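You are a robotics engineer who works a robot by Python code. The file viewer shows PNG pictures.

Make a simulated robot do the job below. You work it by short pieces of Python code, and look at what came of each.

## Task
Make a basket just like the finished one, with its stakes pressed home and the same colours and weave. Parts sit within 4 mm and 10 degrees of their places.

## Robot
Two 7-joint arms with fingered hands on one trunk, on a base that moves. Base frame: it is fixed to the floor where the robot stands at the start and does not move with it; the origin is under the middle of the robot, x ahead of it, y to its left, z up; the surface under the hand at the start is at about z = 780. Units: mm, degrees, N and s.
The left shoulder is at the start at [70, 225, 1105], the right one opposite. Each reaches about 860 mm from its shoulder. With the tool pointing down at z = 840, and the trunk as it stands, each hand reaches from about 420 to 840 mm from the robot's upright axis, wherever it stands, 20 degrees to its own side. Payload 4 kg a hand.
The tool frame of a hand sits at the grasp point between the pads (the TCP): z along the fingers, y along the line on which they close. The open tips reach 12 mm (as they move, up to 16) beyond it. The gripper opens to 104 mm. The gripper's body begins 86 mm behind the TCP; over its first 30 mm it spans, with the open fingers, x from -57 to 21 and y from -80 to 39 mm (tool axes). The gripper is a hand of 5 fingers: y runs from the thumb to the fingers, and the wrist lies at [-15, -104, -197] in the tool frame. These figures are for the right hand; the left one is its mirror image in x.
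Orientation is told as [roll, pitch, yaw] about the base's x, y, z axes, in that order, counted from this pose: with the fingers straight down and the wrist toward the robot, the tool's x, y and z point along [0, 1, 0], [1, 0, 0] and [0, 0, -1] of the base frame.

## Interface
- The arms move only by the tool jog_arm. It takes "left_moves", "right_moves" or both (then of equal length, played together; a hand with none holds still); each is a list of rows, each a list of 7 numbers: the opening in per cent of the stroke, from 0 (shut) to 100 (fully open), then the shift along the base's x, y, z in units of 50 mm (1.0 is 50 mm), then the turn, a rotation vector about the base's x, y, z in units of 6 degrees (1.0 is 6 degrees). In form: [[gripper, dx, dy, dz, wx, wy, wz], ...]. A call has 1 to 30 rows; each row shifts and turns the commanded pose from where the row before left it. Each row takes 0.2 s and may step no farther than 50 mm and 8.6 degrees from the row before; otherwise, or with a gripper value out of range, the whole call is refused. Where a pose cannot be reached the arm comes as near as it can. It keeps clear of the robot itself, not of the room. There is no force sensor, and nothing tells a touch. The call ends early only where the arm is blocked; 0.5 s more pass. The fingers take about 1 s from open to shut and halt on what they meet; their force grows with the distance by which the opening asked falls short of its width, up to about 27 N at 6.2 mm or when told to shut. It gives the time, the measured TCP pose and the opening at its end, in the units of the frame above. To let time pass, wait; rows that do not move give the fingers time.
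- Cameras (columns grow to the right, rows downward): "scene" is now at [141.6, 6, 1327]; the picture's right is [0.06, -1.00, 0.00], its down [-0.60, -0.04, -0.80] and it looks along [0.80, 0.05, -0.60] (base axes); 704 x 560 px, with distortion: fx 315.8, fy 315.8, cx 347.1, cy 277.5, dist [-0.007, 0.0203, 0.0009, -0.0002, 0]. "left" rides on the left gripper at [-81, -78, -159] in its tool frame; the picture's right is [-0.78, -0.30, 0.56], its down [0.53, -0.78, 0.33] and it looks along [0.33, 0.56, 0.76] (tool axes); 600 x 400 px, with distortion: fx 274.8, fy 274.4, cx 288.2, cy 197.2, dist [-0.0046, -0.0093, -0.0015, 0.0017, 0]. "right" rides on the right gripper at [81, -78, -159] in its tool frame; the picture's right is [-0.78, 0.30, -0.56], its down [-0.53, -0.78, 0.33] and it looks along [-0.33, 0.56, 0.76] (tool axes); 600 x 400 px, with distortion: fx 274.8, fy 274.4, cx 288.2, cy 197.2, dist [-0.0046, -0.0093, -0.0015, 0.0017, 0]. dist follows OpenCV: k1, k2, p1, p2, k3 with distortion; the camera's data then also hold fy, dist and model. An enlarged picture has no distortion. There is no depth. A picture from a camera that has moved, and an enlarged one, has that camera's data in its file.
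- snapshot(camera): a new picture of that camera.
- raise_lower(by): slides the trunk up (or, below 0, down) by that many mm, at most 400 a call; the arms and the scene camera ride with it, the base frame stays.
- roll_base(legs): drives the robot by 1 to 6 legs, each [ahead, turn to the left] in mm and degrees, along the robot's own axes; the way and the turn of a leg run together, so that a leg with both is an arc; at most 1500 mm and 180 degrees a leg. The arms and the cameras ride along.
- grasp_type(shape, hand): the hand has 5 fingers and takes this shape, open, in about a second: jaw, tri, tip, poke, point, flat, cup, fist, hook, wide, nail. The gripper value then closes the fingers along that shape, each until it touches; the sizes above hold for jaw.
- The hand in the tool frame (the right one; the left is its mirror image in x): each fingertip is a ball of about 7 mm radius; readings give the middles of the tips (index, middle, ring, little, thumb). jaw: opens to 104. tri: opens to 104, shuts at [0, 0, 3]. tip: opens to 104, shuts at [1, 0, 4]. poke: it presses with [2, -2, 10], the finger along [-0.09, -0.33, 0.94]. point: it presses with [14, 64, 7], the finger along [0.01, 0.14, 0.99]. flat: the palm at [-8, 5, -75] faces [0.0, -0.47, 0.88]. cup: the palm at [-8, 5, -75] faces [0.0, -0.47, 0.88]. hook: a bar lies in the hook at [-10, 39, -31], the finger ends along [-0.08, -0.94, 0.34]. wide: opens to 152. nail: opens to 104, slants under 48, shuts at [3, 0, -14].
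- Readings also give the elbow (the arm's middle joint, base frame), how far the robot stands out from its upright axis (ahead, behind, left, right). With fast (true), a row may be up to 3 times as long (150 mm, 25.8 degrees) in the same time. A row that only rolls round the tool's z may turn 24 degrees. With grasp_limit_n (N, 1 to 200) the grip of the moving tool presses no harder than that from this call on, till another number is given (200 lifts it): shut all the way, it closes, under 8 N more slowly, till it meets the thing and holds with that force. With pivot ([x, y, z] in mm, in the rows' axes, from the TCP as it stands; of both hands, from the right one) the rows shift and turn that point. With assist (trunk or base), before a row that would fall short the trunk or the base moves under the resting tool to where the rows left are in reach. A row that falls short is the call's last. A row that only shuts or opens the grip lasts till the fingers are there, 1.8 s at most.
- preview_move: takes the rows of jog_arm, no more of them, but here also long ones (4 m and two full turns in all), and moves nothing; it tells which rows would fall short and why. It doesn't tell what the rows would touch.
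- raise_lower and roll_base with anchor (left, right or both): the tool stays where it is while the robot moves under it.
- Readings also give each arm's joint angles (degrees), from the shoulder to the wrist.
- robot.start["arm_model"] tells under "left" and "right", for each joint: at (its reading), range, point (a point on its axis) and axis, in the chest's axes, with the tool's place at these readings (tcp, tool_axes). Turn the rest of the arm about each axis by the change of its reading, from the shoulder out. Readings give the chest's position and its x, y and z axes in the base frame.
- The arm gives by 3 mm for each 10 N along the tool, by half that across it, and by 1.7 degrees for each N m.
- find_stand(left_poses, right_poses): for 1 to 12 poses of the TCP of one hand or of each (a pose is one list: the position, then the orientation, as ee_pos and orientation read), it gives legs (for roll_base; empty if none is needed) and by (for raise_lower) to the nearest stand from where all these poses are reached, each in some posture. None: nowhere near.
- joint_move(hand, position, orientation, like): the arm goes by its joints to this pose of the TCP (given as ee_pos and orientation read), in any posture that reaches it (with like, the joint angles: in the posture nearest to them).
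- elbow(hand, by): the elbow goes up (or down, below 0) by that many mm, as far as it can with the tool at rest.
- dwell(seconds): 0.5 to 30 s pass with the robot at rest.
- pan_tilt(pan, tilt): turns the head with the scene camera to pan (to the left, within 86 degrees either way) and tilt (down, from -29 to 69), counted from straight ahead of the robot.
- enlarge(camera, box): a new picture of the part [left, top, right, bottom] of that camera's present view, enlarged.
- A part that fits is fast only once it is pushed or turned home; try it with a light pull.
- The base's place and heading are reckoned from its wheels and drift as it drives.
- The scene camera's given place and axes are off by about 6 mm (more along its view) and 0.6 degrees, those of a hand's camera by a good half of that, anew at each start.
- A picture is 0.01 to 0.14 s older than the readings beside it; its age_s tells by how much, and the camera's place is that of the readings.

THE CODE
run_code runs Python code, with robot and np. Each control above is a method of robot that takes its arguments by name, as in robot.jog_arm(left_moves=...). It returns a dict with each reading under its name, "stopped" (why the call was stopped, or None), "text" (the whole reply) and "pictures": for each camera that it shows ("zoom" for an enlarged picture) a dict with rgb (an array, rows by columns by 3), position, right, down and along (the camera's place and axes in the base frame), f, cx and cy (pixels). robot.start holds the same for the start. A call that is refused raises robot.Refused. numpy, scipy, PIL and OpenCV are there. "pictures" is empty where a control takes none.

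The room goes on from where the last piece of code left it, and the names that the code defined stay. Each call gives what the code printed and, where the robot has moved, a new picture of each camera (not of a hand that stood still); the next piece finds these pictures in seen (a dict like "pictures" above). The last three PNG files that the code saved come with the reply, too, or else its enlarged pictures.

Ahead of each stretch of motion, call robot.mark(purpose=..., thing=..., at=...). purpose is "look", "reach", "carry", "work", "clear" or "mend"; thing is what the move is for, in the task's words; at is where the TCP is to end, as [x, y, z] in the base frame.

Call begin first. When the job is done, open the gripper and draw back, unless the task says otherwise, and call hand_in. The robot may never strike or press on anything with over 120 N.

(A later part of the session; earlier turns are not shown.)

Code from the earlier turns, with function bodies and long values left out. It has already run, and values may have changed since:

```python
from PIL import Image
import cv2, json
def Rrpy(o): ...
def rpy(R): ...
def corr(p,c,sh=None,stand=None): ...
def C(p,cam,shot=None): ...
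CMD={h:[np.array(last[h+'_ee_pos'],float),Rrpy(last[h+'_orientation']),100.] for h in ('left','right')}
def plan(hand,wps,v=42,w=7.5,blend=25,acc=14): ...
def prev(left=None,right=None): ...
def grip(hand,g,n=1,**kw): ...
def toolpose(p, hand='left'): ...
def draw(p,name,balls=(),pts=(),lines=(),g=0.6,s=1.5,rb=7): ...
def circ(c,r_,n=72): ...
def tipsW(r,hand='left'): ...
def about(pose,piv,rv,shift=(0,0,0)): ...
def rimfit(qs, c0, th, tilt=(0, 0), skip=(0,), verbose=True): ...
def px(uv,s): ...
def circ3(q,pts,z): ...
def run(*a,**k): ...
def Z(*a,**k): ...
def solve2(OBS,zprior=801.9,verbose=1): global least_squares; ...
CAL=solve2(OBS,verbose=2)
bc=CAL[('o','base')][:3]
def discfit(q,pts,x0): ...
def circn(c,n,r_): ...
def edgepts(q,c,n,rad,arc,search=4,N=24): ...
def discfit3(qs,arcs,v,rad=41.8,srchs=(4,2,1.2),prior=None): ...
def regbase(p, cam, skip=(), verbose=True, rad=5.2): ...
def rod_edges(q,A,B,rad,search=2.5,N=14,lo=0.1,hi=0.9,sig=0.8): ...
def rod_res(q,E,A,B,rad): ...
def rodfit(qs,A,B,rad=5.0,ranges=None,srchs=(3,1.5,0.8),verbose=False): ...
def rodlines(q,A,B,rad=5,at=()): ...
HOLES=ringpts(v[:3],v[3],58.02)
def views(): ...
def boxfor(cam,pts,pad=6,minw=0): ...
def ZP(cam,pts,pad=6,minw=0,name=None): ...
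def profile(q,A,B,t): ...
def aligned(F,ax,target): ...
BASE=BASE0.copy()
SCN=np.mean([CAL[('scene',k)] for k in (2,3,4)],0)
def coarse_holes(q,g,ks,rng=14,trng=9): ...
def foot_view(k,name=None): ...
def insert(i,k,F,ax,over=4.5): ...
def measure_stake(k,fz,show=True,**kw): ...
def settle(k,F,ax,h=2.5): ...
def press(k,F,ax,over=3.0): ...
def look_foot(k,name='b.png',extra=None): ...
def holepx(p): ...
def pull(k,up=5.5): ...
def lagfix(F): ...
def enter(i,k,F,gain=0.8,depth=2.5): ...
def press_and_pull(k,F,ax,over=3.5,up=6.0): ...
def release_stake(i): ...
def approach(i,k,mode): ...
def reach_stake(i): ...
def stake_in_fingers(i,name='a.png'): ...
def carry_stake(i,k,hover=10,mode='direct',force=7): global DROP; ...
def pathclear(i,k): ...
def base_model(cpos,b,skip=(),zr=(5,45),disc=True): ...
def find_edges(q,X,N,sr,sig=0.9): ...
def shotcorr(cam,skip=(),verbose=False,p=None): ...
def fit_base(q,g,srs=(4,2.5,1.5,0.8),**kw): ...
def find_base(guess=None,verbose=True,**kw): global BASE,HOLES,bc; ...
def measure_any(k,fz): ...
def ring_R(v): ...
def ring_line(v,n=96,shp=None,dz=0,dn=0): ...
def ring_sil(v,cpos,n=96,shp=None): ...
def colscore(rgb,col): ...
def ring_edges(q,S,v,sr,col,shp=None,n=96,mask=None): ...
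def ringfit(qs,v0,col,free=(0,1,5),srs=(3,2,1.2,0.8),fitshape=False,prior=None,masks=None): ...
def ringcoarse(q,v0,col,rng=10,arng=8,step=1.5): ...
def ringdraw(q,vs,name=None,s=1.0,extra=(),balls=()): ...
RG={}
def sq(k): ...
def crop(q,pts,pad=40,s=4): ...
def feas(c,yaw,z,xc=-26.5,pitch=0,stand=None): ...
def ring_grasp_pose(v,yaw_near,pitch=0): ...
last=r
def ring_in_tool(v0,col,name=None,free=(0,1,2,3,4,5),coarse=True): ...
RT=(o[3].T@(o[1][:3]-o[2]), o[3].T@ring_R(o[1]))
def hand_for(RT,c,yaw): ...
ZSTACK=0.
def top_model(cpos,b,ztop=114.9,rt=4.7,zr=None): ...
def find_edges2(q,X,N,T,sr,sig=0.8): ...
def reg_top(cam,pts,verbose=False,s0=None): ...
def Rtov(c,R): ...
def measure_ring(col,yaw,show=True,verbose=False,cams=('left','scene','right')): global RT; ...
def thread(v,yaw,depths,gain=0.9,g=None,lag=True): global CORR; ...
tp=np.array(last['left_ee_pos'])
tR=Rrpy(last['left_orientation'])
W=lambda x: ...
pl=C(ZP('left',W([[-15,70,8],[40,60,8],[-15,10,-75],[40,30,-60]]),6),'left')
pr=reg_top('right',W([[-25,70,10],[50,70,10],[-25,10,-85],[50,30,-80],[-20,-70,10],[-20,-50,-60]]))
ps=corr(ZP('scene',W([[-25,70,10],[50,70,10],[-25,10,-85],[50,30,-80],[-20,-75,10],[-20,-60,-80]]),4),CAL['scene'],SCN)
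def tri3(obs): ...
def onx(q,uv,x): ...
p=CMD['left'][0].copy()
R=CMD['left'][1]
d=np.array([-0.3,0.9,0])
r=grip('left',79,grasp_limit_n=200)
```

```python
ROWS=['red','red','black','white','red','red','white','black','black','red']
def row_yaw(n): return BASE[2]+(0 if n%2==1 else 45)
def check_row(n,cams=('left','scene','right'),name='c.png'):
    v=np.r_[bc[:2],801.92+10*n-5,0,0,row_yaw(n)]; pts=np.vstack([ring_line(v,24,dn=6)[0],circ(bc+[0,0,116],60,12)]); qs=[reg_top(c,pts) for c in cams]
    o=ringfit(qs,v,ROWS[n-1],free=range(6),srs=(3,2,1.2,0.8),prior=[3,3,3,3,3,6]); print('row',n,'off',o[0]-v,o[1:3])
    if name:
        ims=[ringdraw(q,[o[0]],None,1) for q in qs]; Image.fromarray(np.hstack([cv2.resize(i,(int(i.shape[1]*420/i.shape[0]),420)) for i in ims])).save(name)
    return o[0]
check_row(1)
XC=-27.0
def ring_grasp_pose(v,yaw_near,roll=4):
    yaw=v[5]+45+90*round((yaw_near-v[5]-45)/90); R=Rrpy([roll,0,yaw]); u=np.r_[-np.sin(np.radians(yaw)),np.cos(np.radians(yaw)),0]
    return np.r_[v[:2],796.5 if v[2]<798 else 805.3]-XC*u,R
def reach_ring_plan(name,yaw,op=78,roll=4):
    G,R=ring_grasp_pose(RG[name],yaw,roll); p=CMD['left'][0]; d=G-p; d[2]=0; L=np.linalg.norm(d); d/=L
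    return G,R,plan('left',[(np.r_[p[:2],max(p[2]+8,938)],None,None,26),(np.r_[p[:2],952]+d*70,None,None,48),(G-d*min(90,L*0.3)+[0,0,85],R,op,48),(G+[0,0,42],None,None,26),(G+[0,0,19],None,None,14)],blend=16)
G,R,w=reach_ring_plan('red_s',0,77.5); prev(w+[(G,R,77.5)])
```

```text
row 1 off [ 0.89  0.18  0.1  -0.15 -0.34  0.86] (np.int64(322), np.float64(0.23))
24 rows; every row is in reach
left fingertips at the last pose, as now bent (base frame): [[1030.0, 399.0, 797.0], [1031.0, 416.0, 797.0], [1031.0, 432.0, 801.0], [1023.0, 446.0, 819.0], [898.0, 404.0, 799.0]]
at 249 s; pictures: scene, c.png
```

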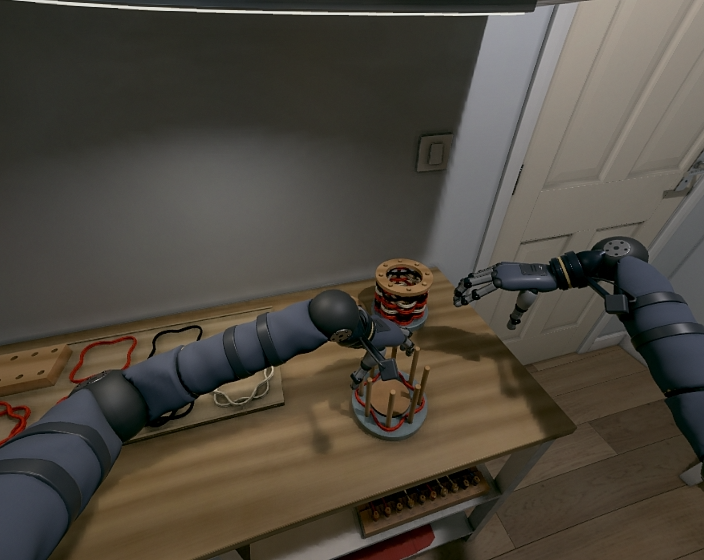

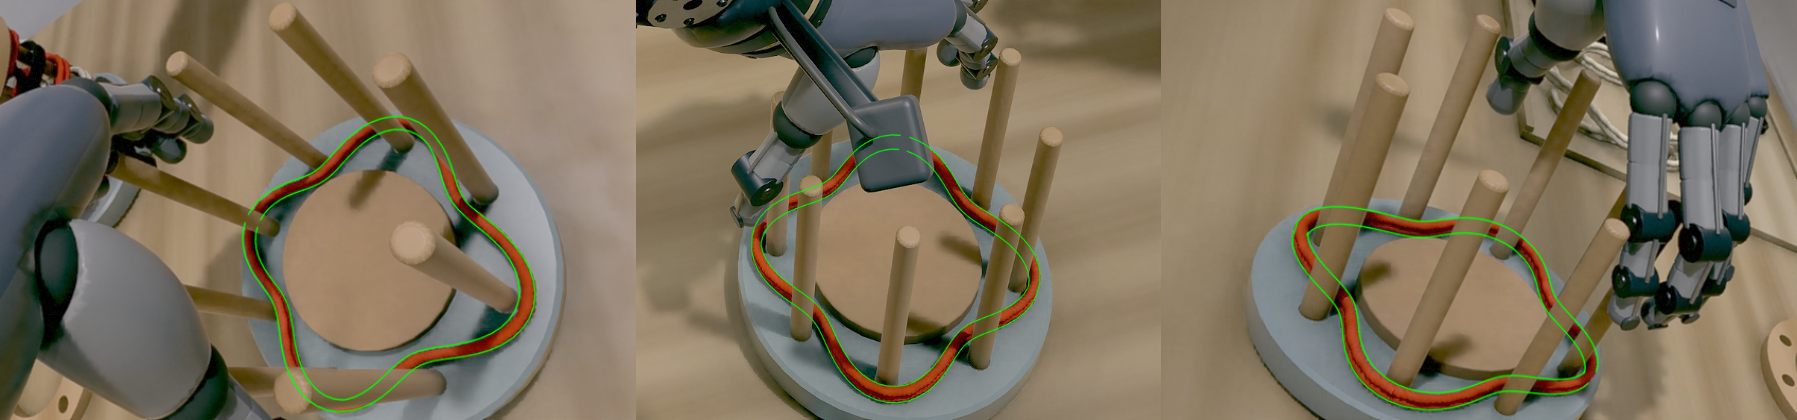

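```python
def reach_ring(n,name,yaw,op=78,roll=4):
    global GG
    G,R,w=reach_ring_plan(name,yaw,op,roll); GG=G
    robot.mark(purpose='reach',thing='%s ring, row %d'%(ROWS[n-1],n),at=G.tolist())
    r=run(w,grasp_limit_n=200); print(r['left_fingertips']); find_base(zr=(10*n+8,100),disc=False)
    return look_ring(n,name)
def look_ring(n,name):
    col=ROWS[n-1]; o=ring_in_tool(RG[name],col,'b.png'); print('TCP z by camera',o[2][2].round(1),'by ring',(o[2][2]-o[1][2]+RG[name][2]).round(1),'reading',last['left_ee_pos'][2])
    return o
o=reach_ring(2,'red_s',0,77.5)
```

```text
left t 254.2 rows 23 cmd [963.27 406.25 815.5 ] [ 4.    0.   -0.15] err [ 1.73  1.15 -1.  ] [-0.3   0.1   0.25] w 120.1 q [40.2, 68.8, -47.2, 65.7, 63.5, -43.8, 16.5] elb [561.6, 445.7, 1076.8] chest z 1169.0
[[-5.9, 65.3, -1.5], [10.5, 67.5, 0.5], [27.2, 66.1, -4.2], [42.9, 63.4, -23.5], [-0.1, -67.1, -3.0]]
base [ 684.21 -214.36  -24.83] inliers (np.int64(67), 96, np.float64(0.128)) moved [  3.51 -21.86 -11.69]
world [962.39 377.58 793.     0.     0.    44.9 ] (np.int64(170), np.float64(0.17)) tool [-29.2   -3.11  18.68]
world [962.55 377.68 792.58  -0.09   0.18  44.85] (np.int64(183), np.float64(0.17)) tool [-29.12  -2.94  19.1 ]
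tcp [965.54 405.52 813.51] [3.68 0.24 0.07]
TCP z by camera 813.5 by ring 813.9 reading 814.5
at 254 s; pictures: scene, left, b.png
```

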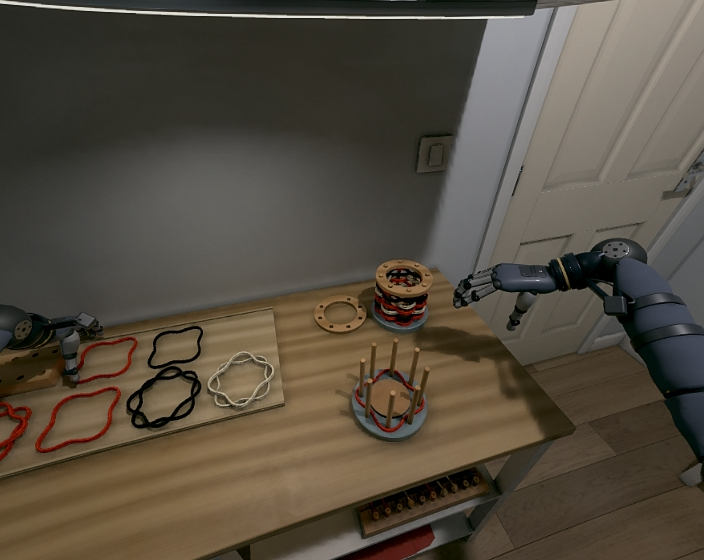

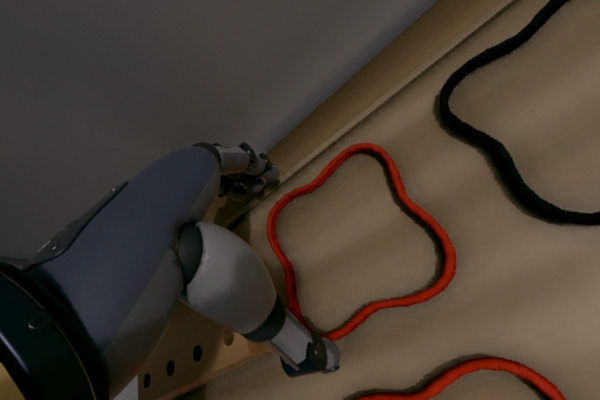

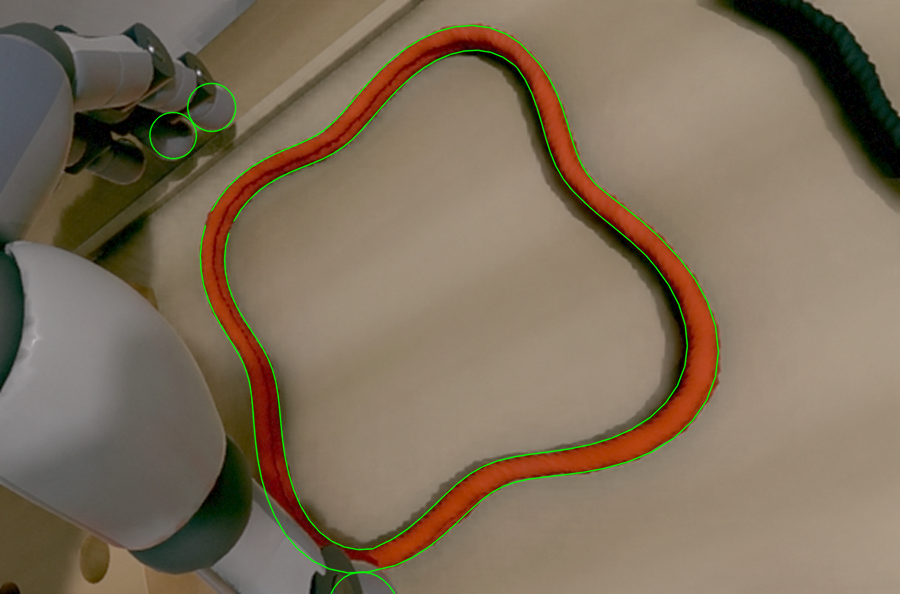

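```python
def grasp_ring(n,name,o,bias=0.5,gain=0.8,dz=0.0,show=True):
    global RT
    col=ROWS[n-1]; R=CMD['left'][1]; op=CMD['left'][2]; yaw=np.radians(rpy(R)[2]); uy=np.array([np.cos(yaw),np.sin(yaw)]); ux=np.array([-uy[1],uy[0]])
    d=gain*((o[0][:2]+o[1][:2])/2-o[2][:2]-(XC*ux+bias*uy)); e=last['left_ee_pos'][2]-CMD['left'][0][2]
    p=CMD['left'][0].copy(); Gd=np.r_[p[:2]+d,GG[2]+dz-np.clip(0.6*e,-1,1)]; print('shift',d)
    r=run([(np.r_[Gd[:2],Gd[2]+h],R,op) for h in (13,6,1.5,0)]); print(r['left_fingertips'])
    r=run([(Gd,R,70.5)],grasp_limit_n=10); print(r['left_fingertips']); print(tipsW(r)[:,2])
    o=ring_in_tool(RG[name],col,'b.png',coarse=True); RT=(o[3].T@(o[1][:3]-o[2]), o[3].T@ring_R(o[1]))
    if show:
        q=corr(ZP('scene',np.vstack([ring_line(RG[name],24)[0],tipsW(last)]),6),CAL['scene'],SCN); draw(q,'c.png',s=1.2)
    return o
o=grasp_ring(2,'red_s',o,bias=1.0)
```

```text
shift [-3.2  -0.71]
left t 255.3 rows 4 cmd [960.07 405.55 797.1 ] [ 4.    0.   -0.15] err [ 2.03 -0.05 -0.5 ] [-0.3   0.1   0.25] w 120.1 q [38.4, 68.0, -47.5, 65.2, 62.8, -41.7, 17.3] elb [557.0, 446.8, 1067.9] chest z 1169.0
[[-5.9, 65.3, -1.5], [10.5, 67.5, 0.5], [27.2, 66.1, -4.2], [42.9, 63.4, -23.5], [-0.1, -67.1, -3.0]]
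left t 256.6 rows 1 cmd [960.07 405.55 797.1 ] [ 4.    0.   -0.15] err [ 2.13 -0.75  1.3 ] [-0.3  -0.1   0.15] w 109.1 q [38.5, 68.1, -47.5, 65.3, 62.8, -41.7, 17.4] elb [557.0, 446.8, 1067.9] chest z 1169.0
[[-5.7, 61.6, 1.0], [10.9, 62.8, 3.3], [27.1, 57.0, 0.5], [42.9, 53.9, -17.7], [-0.1, -61.0, 0.9]]
[797.14 795.92 799.75 818.93 797.39]
world [964.55 378.94 793.     0.     0.    44.82] (np.int64(150), np.float64(0.22)) tool [-26.24   1.81   3.96]
world [964.24 378.78 793.71  -0.07  -0.11  44.69] (np.int64(157), np.float64(0.17)) tool [-26.36   1.5    3.24]
tcp [962.74 404.88 798.61] [3.62 0.09 0.02]
at 257 s; pictures: scene, left, b.png, c.png
```

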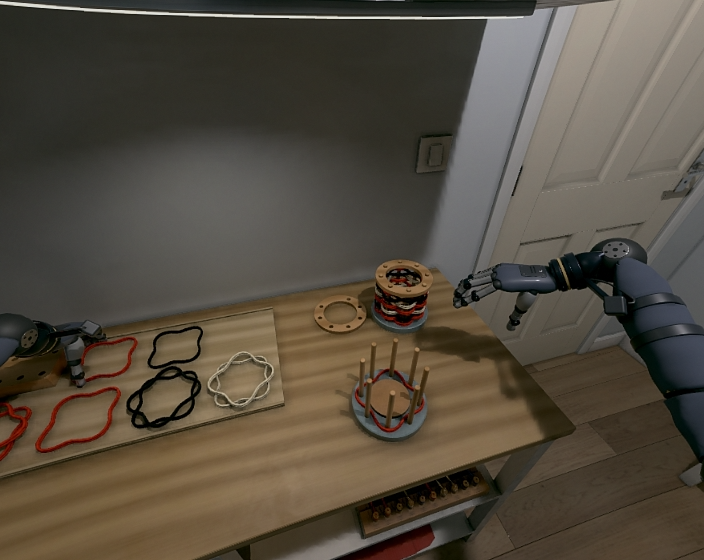

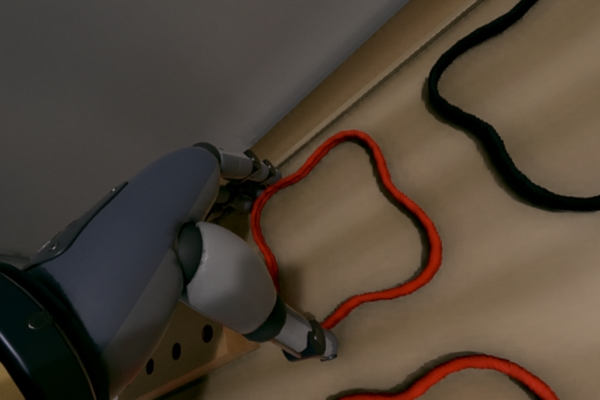

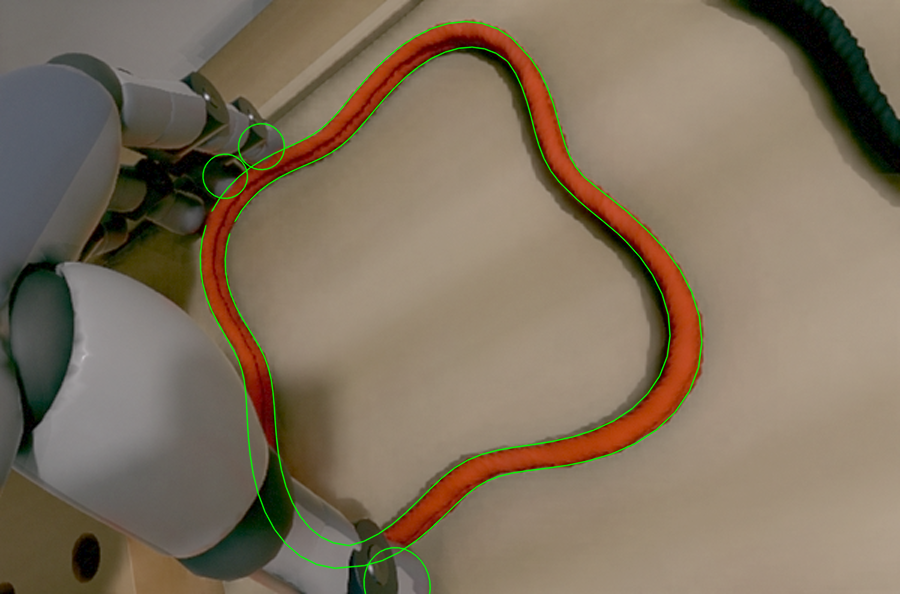

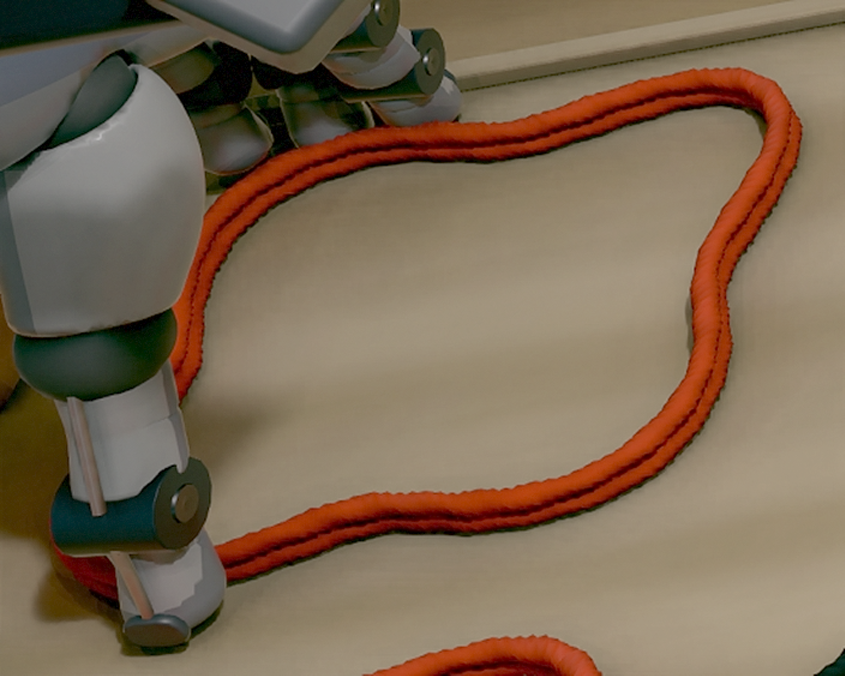

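```python
def lift_ring(n,h=24):
    global RT
    G,_=hand_for(RT,np.r_[bc[:2],max(872,801.92+10*n-5)],row_yaw(n))
    robot.mark(purpose='carry',thing='%s ring, row %d'%(ROWS[n-1],n),at=G.tolist())
    p=CMD['left'][0].copy(); R=CMD['left'][1]; r=run([(p+[0,0,h*t],R,70.5) for t in (0.25,0.65,1)]); print(r['left_fingertips'])
    tp=np.array(last['left_ee_pos']); tR=Rrpy(last['left_orientation']); v=Rtov(tp+tR@RT[0],tR@RT[1])
    pic=ZP('left',ring_line(v,24)[0],14); q=C(pic,'left'); tp,tR=toolpose(pic)
    o=ringfit([q],v,ROWS[n-1],free=range(6),srs=(4,2.5,1.5,1,0.8),prior=[3,3,3,4,4,3]); RT=(tR.T@(o[0][:3]-tp),tR.T@ring_R(o[0])); print('ring',o[:3],'in tool',RT[0])
    ringdraw(q,[o[0]],'b.png',1.2); return o[0]
v=lift_ring(2)
q=corr(ZP('scene',np.vstack([ring_line(v,24)[0],tipsW(last)]),6),CAL['scene'],SCN); _=draw(q,'c.png',s=1.2)
```

```text
left t 257.6 rows 3 cmd [960.07 405.55 821.1 ] [ 4.    0.   -0.15] err [ 1.43 -2.75 -0.1 ] [-0.4   0.    0.05] w 108.9 q [39.7, 69.7, -46.7, 67.8, 63.0, -44.6, 17.9] elb [555.6, 449.3, 1078.9] chest z 1169.0
[[-5.7, 61.6, 1.0], [10.9, 62.8, 3.3], [27.1, 57.0, 0.5], [42.9, 53.9, -17.7], [-0.2, -60.1, 1.0]]
ring (array([963.46, 377.52, 815.75,   1.15,  -0.06,  45.  ]), np.int64(161), np.float64(0.18)) in tool [-26.81   1.68   4.01]
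at 258 s; pictures: scene, left, b.png, c.png
```

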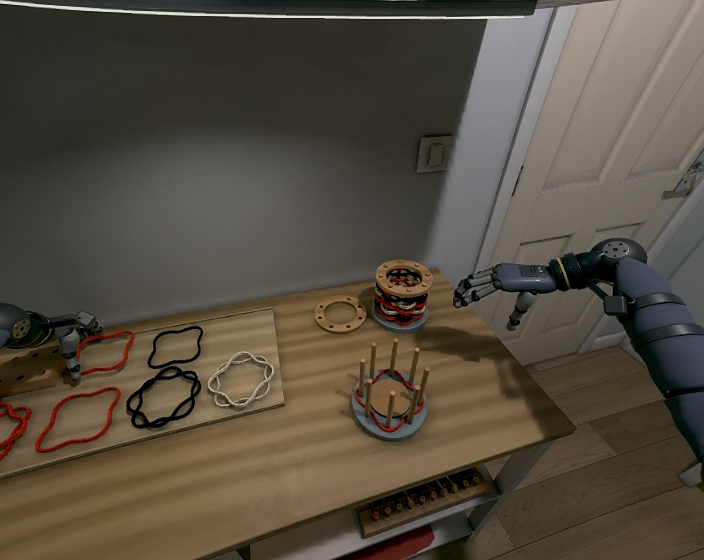

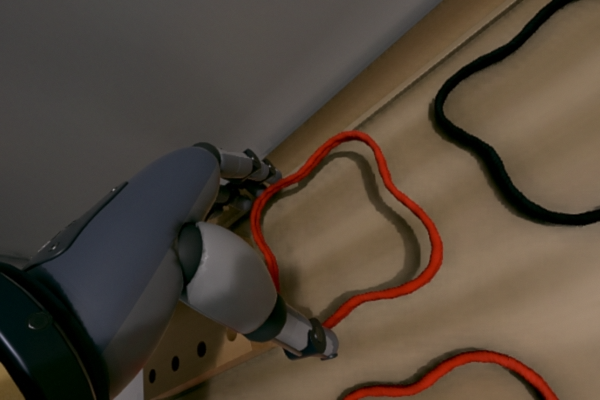

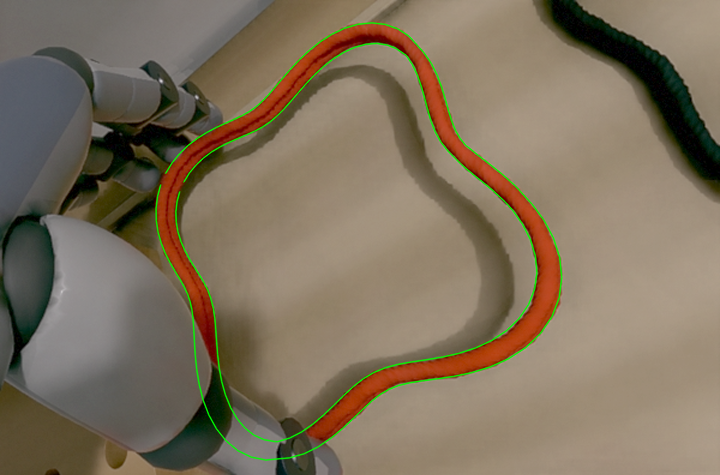

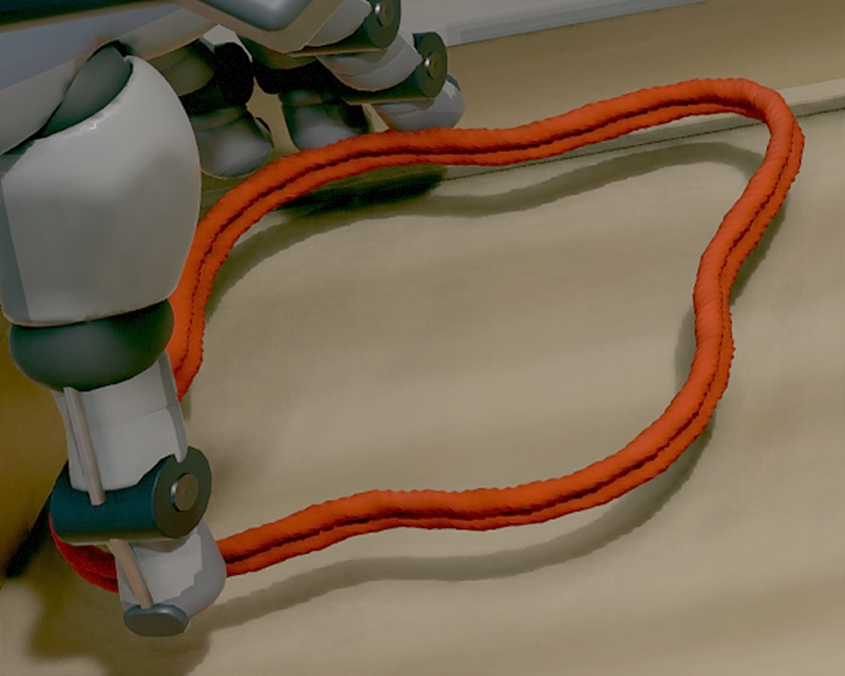

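```python
def carry_plan(n,hz=931.5):
    yaw=row_yaw(n); cands=[hand_for(RT,np.r_[bc[:2],hz],yaw+90*k) for k in range(-3,3)]; want=BASE[2]-(45 if n%2 else 0)
    Gp,Rp=min(cands,key=lambda c: abs(rpy(c[1])[2]-want)); p=CMD['left'][0]; d=p-Gp; d[2]=0; L=np.linalg.norm(d); d/=L
    w=[(p-d*min(45,L*0.12)+[0,0,38],None,None,35)] if L>330 else [(p+[0,0,50],None,None,30)]
    w+=[(Gp+d*150+[0,0,22],Rp,None,47),(Gp+d*10+[0,0,9],None,None,35),(Gp,None,None,10)]
    return plan('left',w,blend=36,acc=11),Gp,Rp
def carry_ring(n):
    global ZSTACK
    ZSTACK=10*(n-1); w,Gp,Rp=carry_plan(n); r=run(w); print(r['left_fingertips'])
    v=Rtov(np.zeros(3),Rp@RT[1]); yaw=row_yaw(n)+90*round((v[5]-row_yaw(n))/90)
    return measure_ring(ROWS[n-1],yaw,cams=('left','scene'),verbose=True),yaw
w,Gp,Rp=carry_plan(2); print(Gp,rpy(Rp)); prev(w)
v,yaw=carry_ring(2)
```

```text
[ 693.84 -189.5   936.67] [  2.48   0.21 -24.74]
20 rows; every row is in reach
left fingertips at the last pose, as now bent (base frame): [[749.0, -222.0, 934.0], [756.0, -206.0, 933.0], [758.0, -190.0, 937.0], [762.0, -174.0, 955.0], [641.0, -166.0, 935.0]]
left t 262.2 rows 20 cmd [ 693.84 -189.5   936.67] [  2.48   0.21 -24.74] err [ 1.56 -2.   -1.27] [0.01 0.21 0.24] w 107.1 q [64.4, 12.2, -69.2, 107.7, 31.6, -103.3, 69.3] elb [666.8, 144.4, 1032.4] chest z 1164.8
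[[-6.6, 58.6, 1.5], [12.1, 60.5, 3.9], [26.7, 54.5, 0.3], [42.9, 53.9, -17.7], [-0.3, -63.8, 0.3]]
left corr [-0.74  0.22 -0.56  0.09  0.01 -0.04] inl 83 of 136 0.22
scene corr [-0.39 -0.01  0.32  0.03 -0.02 -0.02] inl 95 of 136 0.14
[-0.16  0.2   5.36  8.81 -4.02  0.02] (np.int64(131), np.float64(0.19))
[-0.35  0.47  6.02  7.93 -2.94 -0.33] (np.int64(138), np.float64(0.13))
ring - target [-0.14  0.31  5.59  7.83 -2.9  -0.31] (np.int64(253), np.float64(0.19)) in tool [-25.72  -0.87  11.35]
at 262 s; pictures: scene, left, a.png
```

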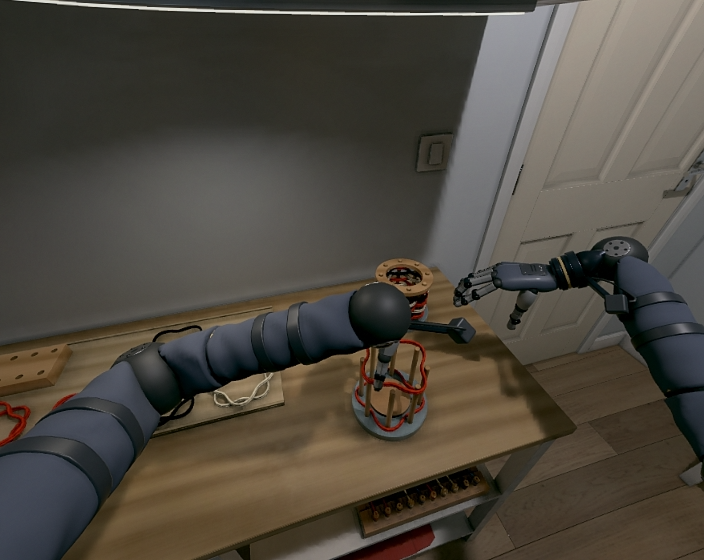

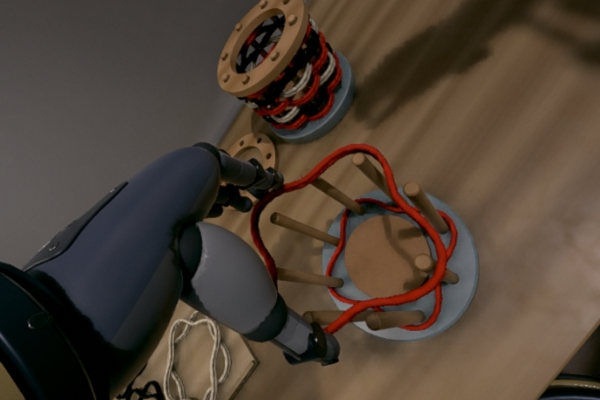

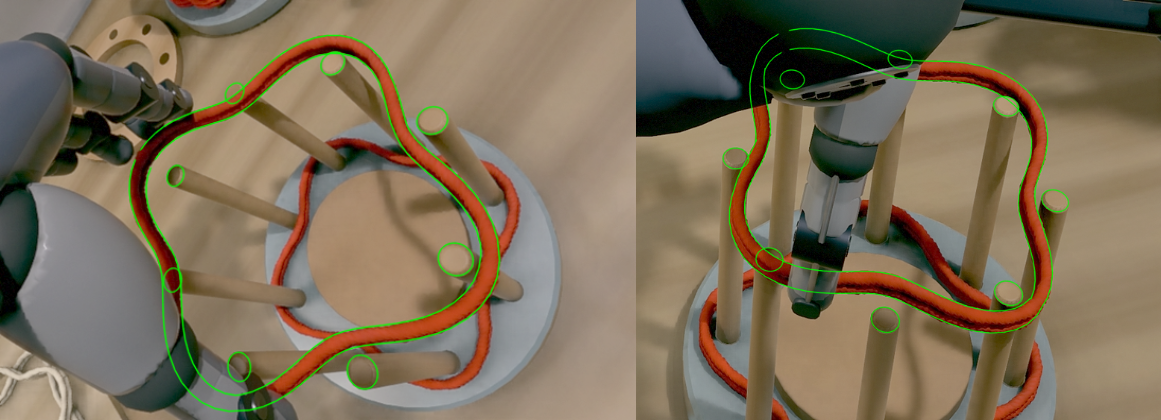

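```python
rows=[]
for dz,f in ((7,0.25),(18,0.5),(30,0.55),(36,0.55)):
    p,R=about(CMD['left'],v[:3],np.r_[-f*v[3:5],0],[0.45,-0.55,-dz]); rows.append((p,R,70.5))
r=run(rows); print(r['left_fingertips'])
ZP('left',np.vstack([circ(bc,70,12),circ(bc+[0,0,115],70,12)]),4,0,'b.png'); ZP('right',np.vstack([circ(bc,76,12),circ(bc+[0,0,115],70,12)]),4,0,'c.png')
```

```text
left t 263.5 rows 4 cmd [ 694.64 -189.1   898.51] [ -2.1   -0.15 -24.74] err [ 1.66 -1.7  -1.41] [-0.12  0.22  0.14] w 96.4 q [58.8, 15.5, -69.9, 108.7, 27.9, -95.9, 70.9] elb [656.6, 166.7, 1002.7] chest z 1164.9
[[-6.6, 58.6, 1.5], [10.4, 59.7, 3.6], [26.7, 54.5, 0.3], [42.9, 53.9, -17.7], [0.5, -59.6, 1.3]]
at 264 s; pictures: scene, left, b.png, c.png
```

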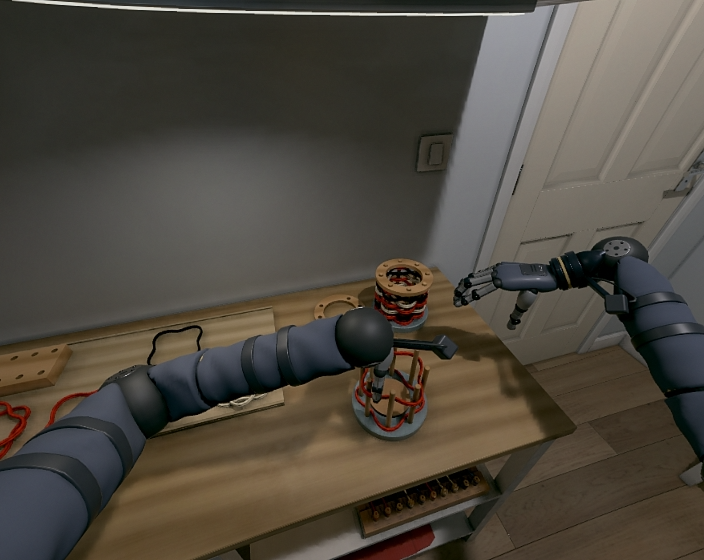

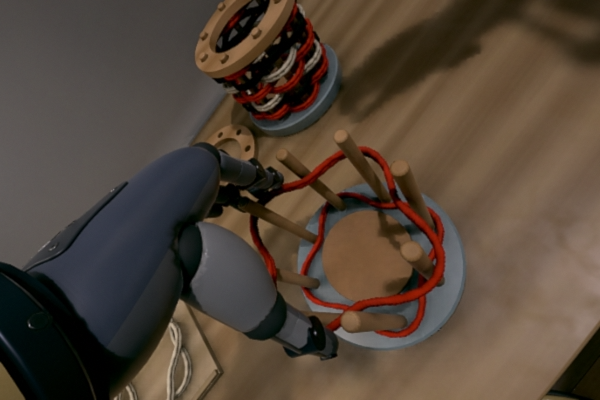

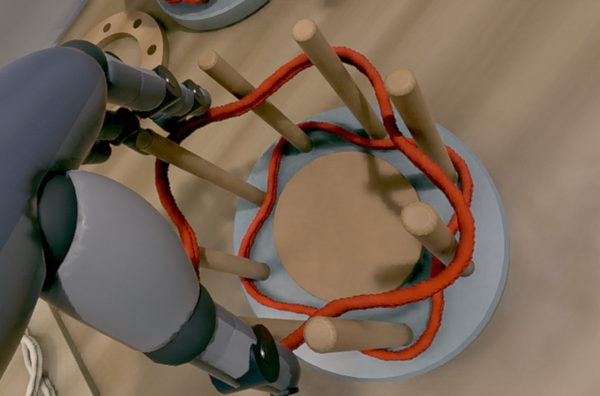

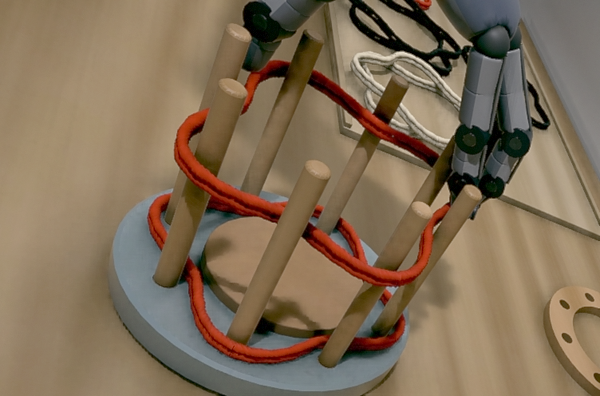

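```python
v=measure_ring('red',yaw,cams=('left','scene','right'),verbose=True)
tp=np.array(last['left_ee_pos']); tR=Rrpy(last['left_orientation']); print((np.array([h+[0,0,115.5] for h in HOLES])-tp)@tR)
```

```text
left corr [ 0.05  0.93 -0.22 -0.    0.01  0.11] inl 84 of 136 0.19
scene corr [-0.11  0.08  0.68  0.04  0.01 -0.05] inl 79 of 136 0.17
right corr [ 0.55  0.8   0.56 -0.35  0.12  0.02] inl 84 of 136 0.15
[  0.54  -0.03 -32.42   5.73  -3.52  -0.22] (np.int64(113), np.float64(0.22))
[ -0.01   0.42 -31.47   5.79  -3.26  -0.47] (np.int64(119), np.float64(0.15))
[  0.19  -0.13 -32.51   5.45  -3.25  -0.4 ] (np.int64(128), np.float64(0.22))
ring - target [  0.47   0.06 -32.45   5.58  -3.32  -0.39] (np.int64(315), np.float64(0.2)) in tool [-25.7   -0.78  13.2 ]
[[-27.49  56.83 -19.23]
 [ 13.57  40.01 -20.88]
 [ 30.72  -0.95 -21.57]
 [ 13.91 -42.04 -20.9 ]
 [-27.01 -59.2  -19.25]
 [-68.08 -42.38 -17.6 ]
 [-85.22  -1.42 -16.91]
 [-68.41  39.67 -17.59]]
at 264 s; pictures: a.png
```

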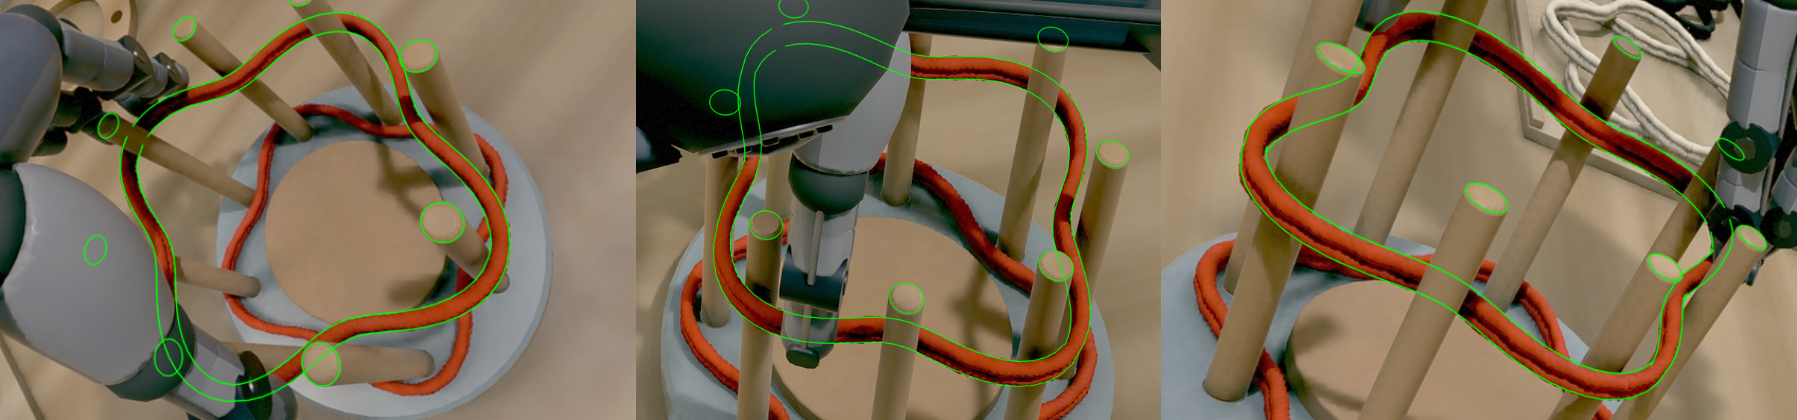

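```python
def release_ring(n,op=79):
    robot.mark(purpose='clear',thing='%s ring, row %d'%(ROWS[n-1],n),at=np.r_[CMD['left'][0][:2],938].tolist())
    r=grip('left',op,grasp_limit_n=200); return check_row(n)
p=CMD['left'][0].copy(); R=CMD['left'][1]
r=run([(p-[0.2,0,z],R,70.5) for z in (8,16)])
v=release_ring(2)
```

```text
left t 264.4 rows 2 cmd [ 694.44 -189.1   882.51] [ -2.1   -0.15 -24.74] err [ 0.96 -1.8  -1.81] [-0.16  0.13  0.14] w 105.1 q [57.2, 15.8, -71.0, 108.1, 26.0, -94.2, 71.2] elb [653.8, 167.4, 998.1] chest z 1164.9
left t 265.3 rows 1 cmd [ 694.44 -189.1   882.51] [ -2.1   -0.15 -24.74] err [ 0.46 -1.6  -1.71] [-0.16  0.13  0.14] w 120.2 q [57.2, 15.8, -71.0, 108.2, 26.1, -94.2, 71.2] elb [653.8, 167.4, 998.1] chest z 1164.9
row 2 off [ 0.99 -0.57 -0.17 -0.03  0.17 -0.4 ] (np.int64(294), np.float64(0.23))
at 265 s; pictures: scene, left, c.png
```

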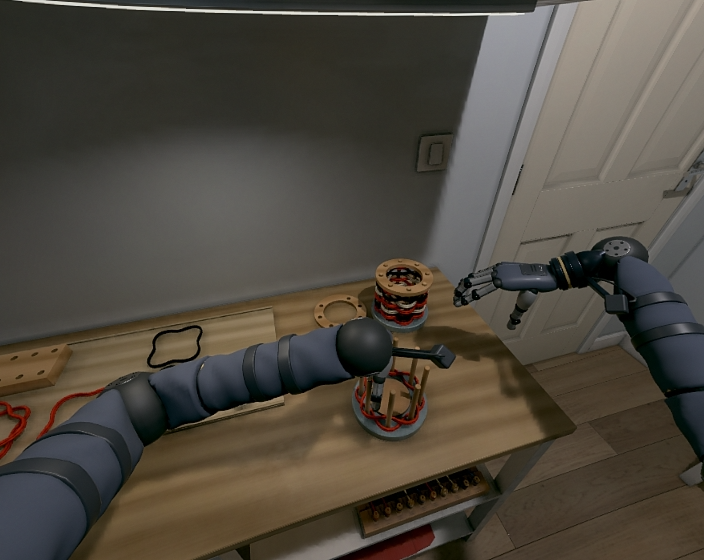

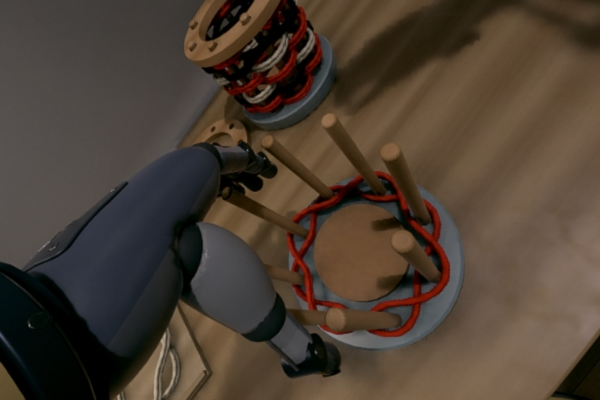

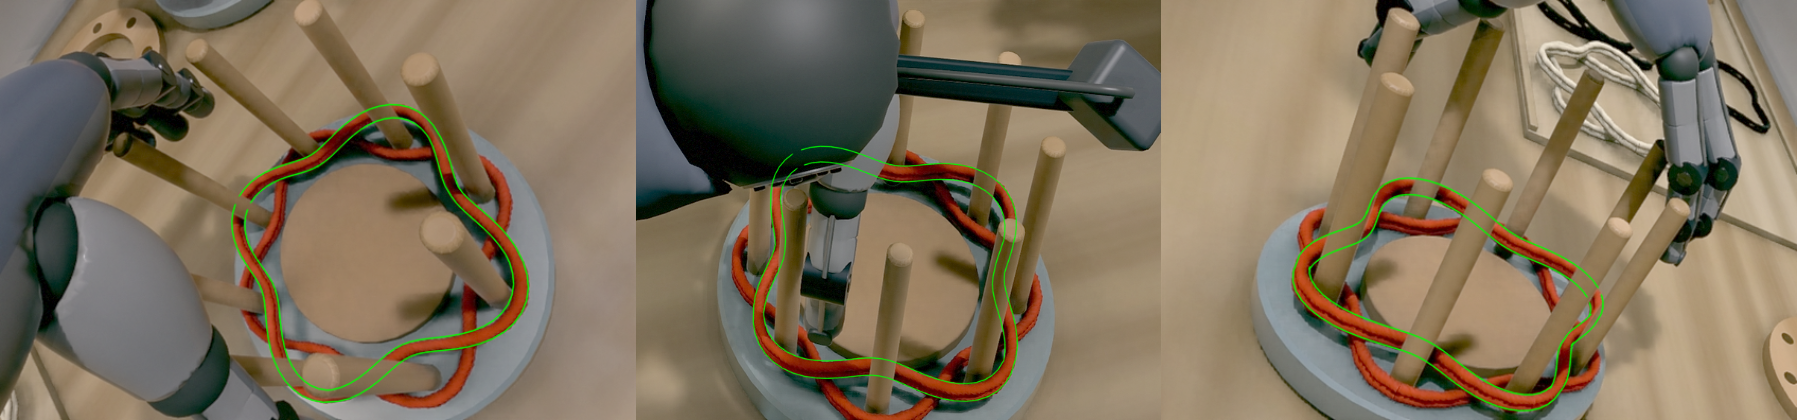

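```python
G,R,w=reach_ring_plan('black_t',-45,78.5,3); prev(w+[(G,R,78.5)])
o=reach_ring(3,'black_t',-45,78.5,3)
```

```text
19 rows; every row is in reach
left fingertips at the last pose, as now bent (base frame): [[882.0, 194.0, 806.0], [894.0, 206.0, 806.0], [906.0, 218.0, 810.0], [913.0, 230.0, 830.0], [791.0, 293.0, 808.0]]
left t 269.3 rows 18 cmd [837.68 246.36 824.3 ] [  3.     0.   -45.19] err [ 0.72 -2.66 -2.7 ] [-0.    0.28  0.39] w 120.3 q [35.7, 80.8, -55.5, 99.5, 83.1, -35.6, -11.4] elb [519.5, 481.7, 1117.7] chest z 1168.1
[[-5.8, 66.6, -1.9], [11.7, 67.7, -1.7], [28.0, 67.2, -3.7], [43.8, 63.3, -23.6], [0.0, -66.9, -3.3]]
base [ 684.03 -214.15  -24.9 ] inliers (np.int64(63), 96, np.float64(0.116)) moved [  3.33 -21.65 -11.76]
world [818.22 227.1  803.     0.     0.     0.25] (np.int64(93), np.float64(0.32)) tool [-27.23  -2.73  16.43]
world [818.52 227.48 802.77  -1.06  -0.08  -0.03] (np.int64(101), np.float64(0.29)) tool [-26.76  -2.78  16.68]
tcp [838.81 243.84 820.75] [  2.85   0.36 -44.75]
TCP z by camera 820.7 by ring 821.0 reading 821.6
at 269 s; pictures: scene, left, b.png
```

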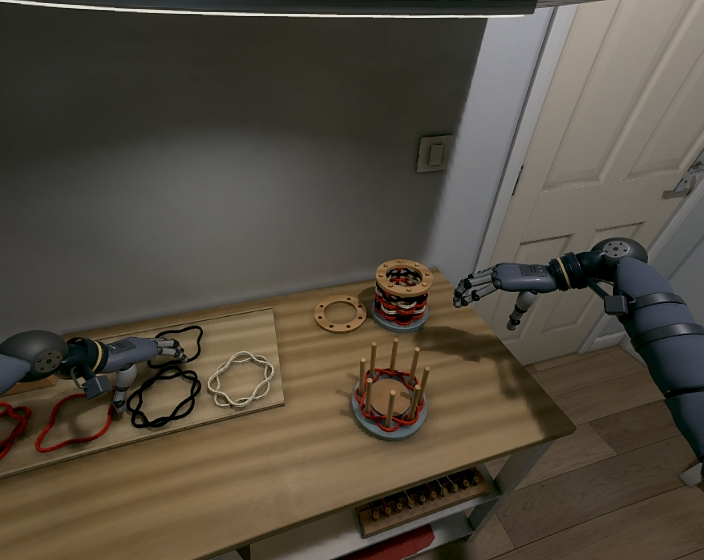

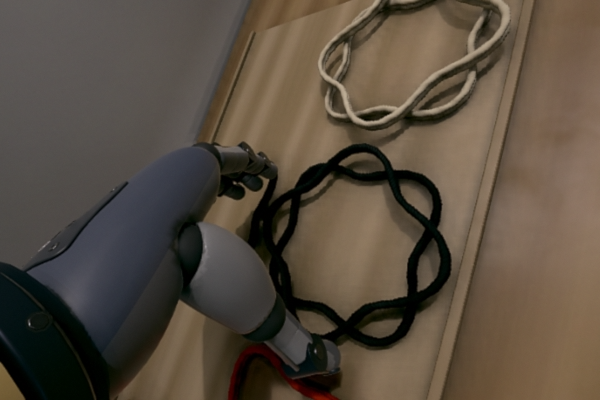

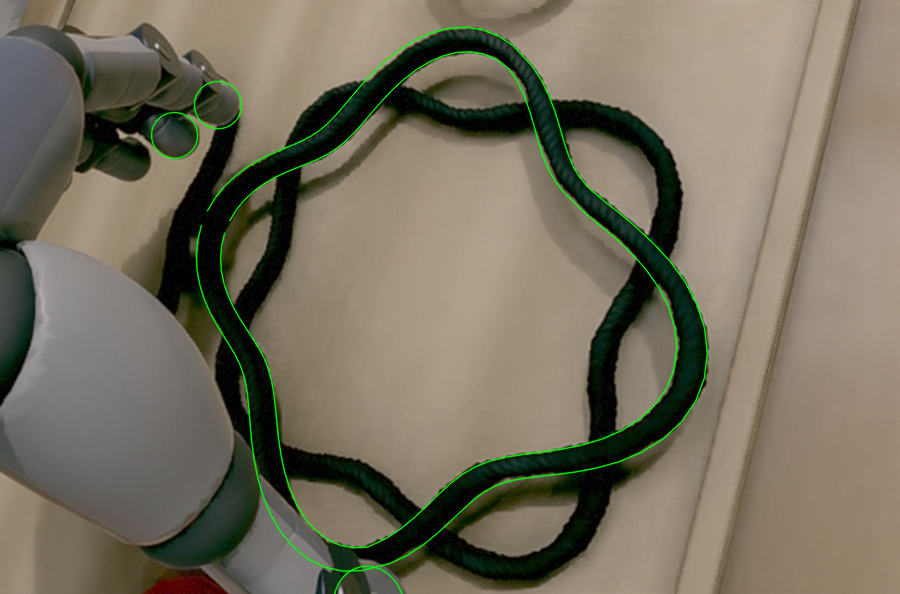

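```python
def grasp_ring(n,name,o,bias=0.5,gain=0.75,dz=0.0,force=6,show=True):
    global RT
    col=ROWS[n-1]; R=CMD['left'][1]; op=CMD['left'][2]; yaw=np.radians(rpy(R)[2]); uy=np.array([np.cos(yaw),np.sin(yaw)]); ux=np.array([-uy[1],uy[0]])
    d=gain*((o[0][:2]+o[1][:2])/2-o[2][:2]-(XC*ux+bias*uy)); e=last['left_ee_pos'][2]-CMD['left'][0][2]
    p=CMD['left'][0].copy(); Gd=np.r_[p[:2]+d,GG[2]-np.clip(0.6*e,-1,1)]; print('shift',d)
    r=run([(np.r_[Gd[:2],Gd[2]+h],R,op) for h in (13,6,1.5,0)]); print(r['left_fingertips'])
    r=run([(Gd+[0,0,dz],R,70.5)],grasp_limit_n=force); print(r['left_fingertips']); print(tipsW(r)[:,2])
    o=ring_in_tool(RG[name],col,'b.png',coarse=True); RT=(o[3].T@(o[1][:3]-o[2]), o[3].T@ring_R(o[1]))
    if show:
        q=corr(ZP('scene',np.vstack([ring_line(RG[name],24)[0],tipsW(last)]),6),CAL['scene'],SCN); draw(q,'c.png',s=1.2)
    return o
o=grasp_ring(3,'black_t',o,bias=0.0)
```

```text
shift [-0.96  1.86]
left t 270.5 rows 4 cmd [836.71 248.22 806.3 ] [  3.     0.   -45.19] err [ 1.79 -1.92 -1.5 ] [-0.    0.28  0.39] w 120.3 q [34.4, 79.8, -56.2, 97.8, 83.3, -33.6, -12.8] elb [518.9, 479.3, 1116.2] chest z 1168.1
[[-5.8, 66.6, -1.9], [11.7, 67.7, -1.7], [28.0, 67.2, -3.7], [44.1, 64.2, -23.9], [0.0, -66.9, -3.3]]
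left t 271.6 rows 1 cmd [836.71 248.22 806.3 ] [  3.     0.   -45.19] err [ 1.59 -1.92 -1.1 ] [0.14 0.28 0.49] w 110.8 q [34.4, 79.8, -56.2, 97.8, 83.2, -33.7, -12.7] elb [518.9, 479.3, 1116.2] chest z 1168.1
[[-5.7, 64.1, -0.3], [11.3, 62.4, 2.1], [27.6, 57.4, 0.1], [43.4, 55.6, -18.2], [-0.2, -60.9, 1.0]]
[804.88 803.35 806.2  825.28 804.51]
world [819.89 226.25 803.     0.     0.    -0.74] (np.int64(79), np.float64(0.31)) tool [-28.43   0.65   1.18]
world [820.78 225.67 801.23  -0.91  -3.11  -0.73] (np.int64(83), np.float64(0.21)) tool [-28.3    1.69   2.95]
tcp [839.41 246.8  805.57] [  2.8    0.2  -44.82]
at 272 s; pictures: scene, left, b.png, c.png
```

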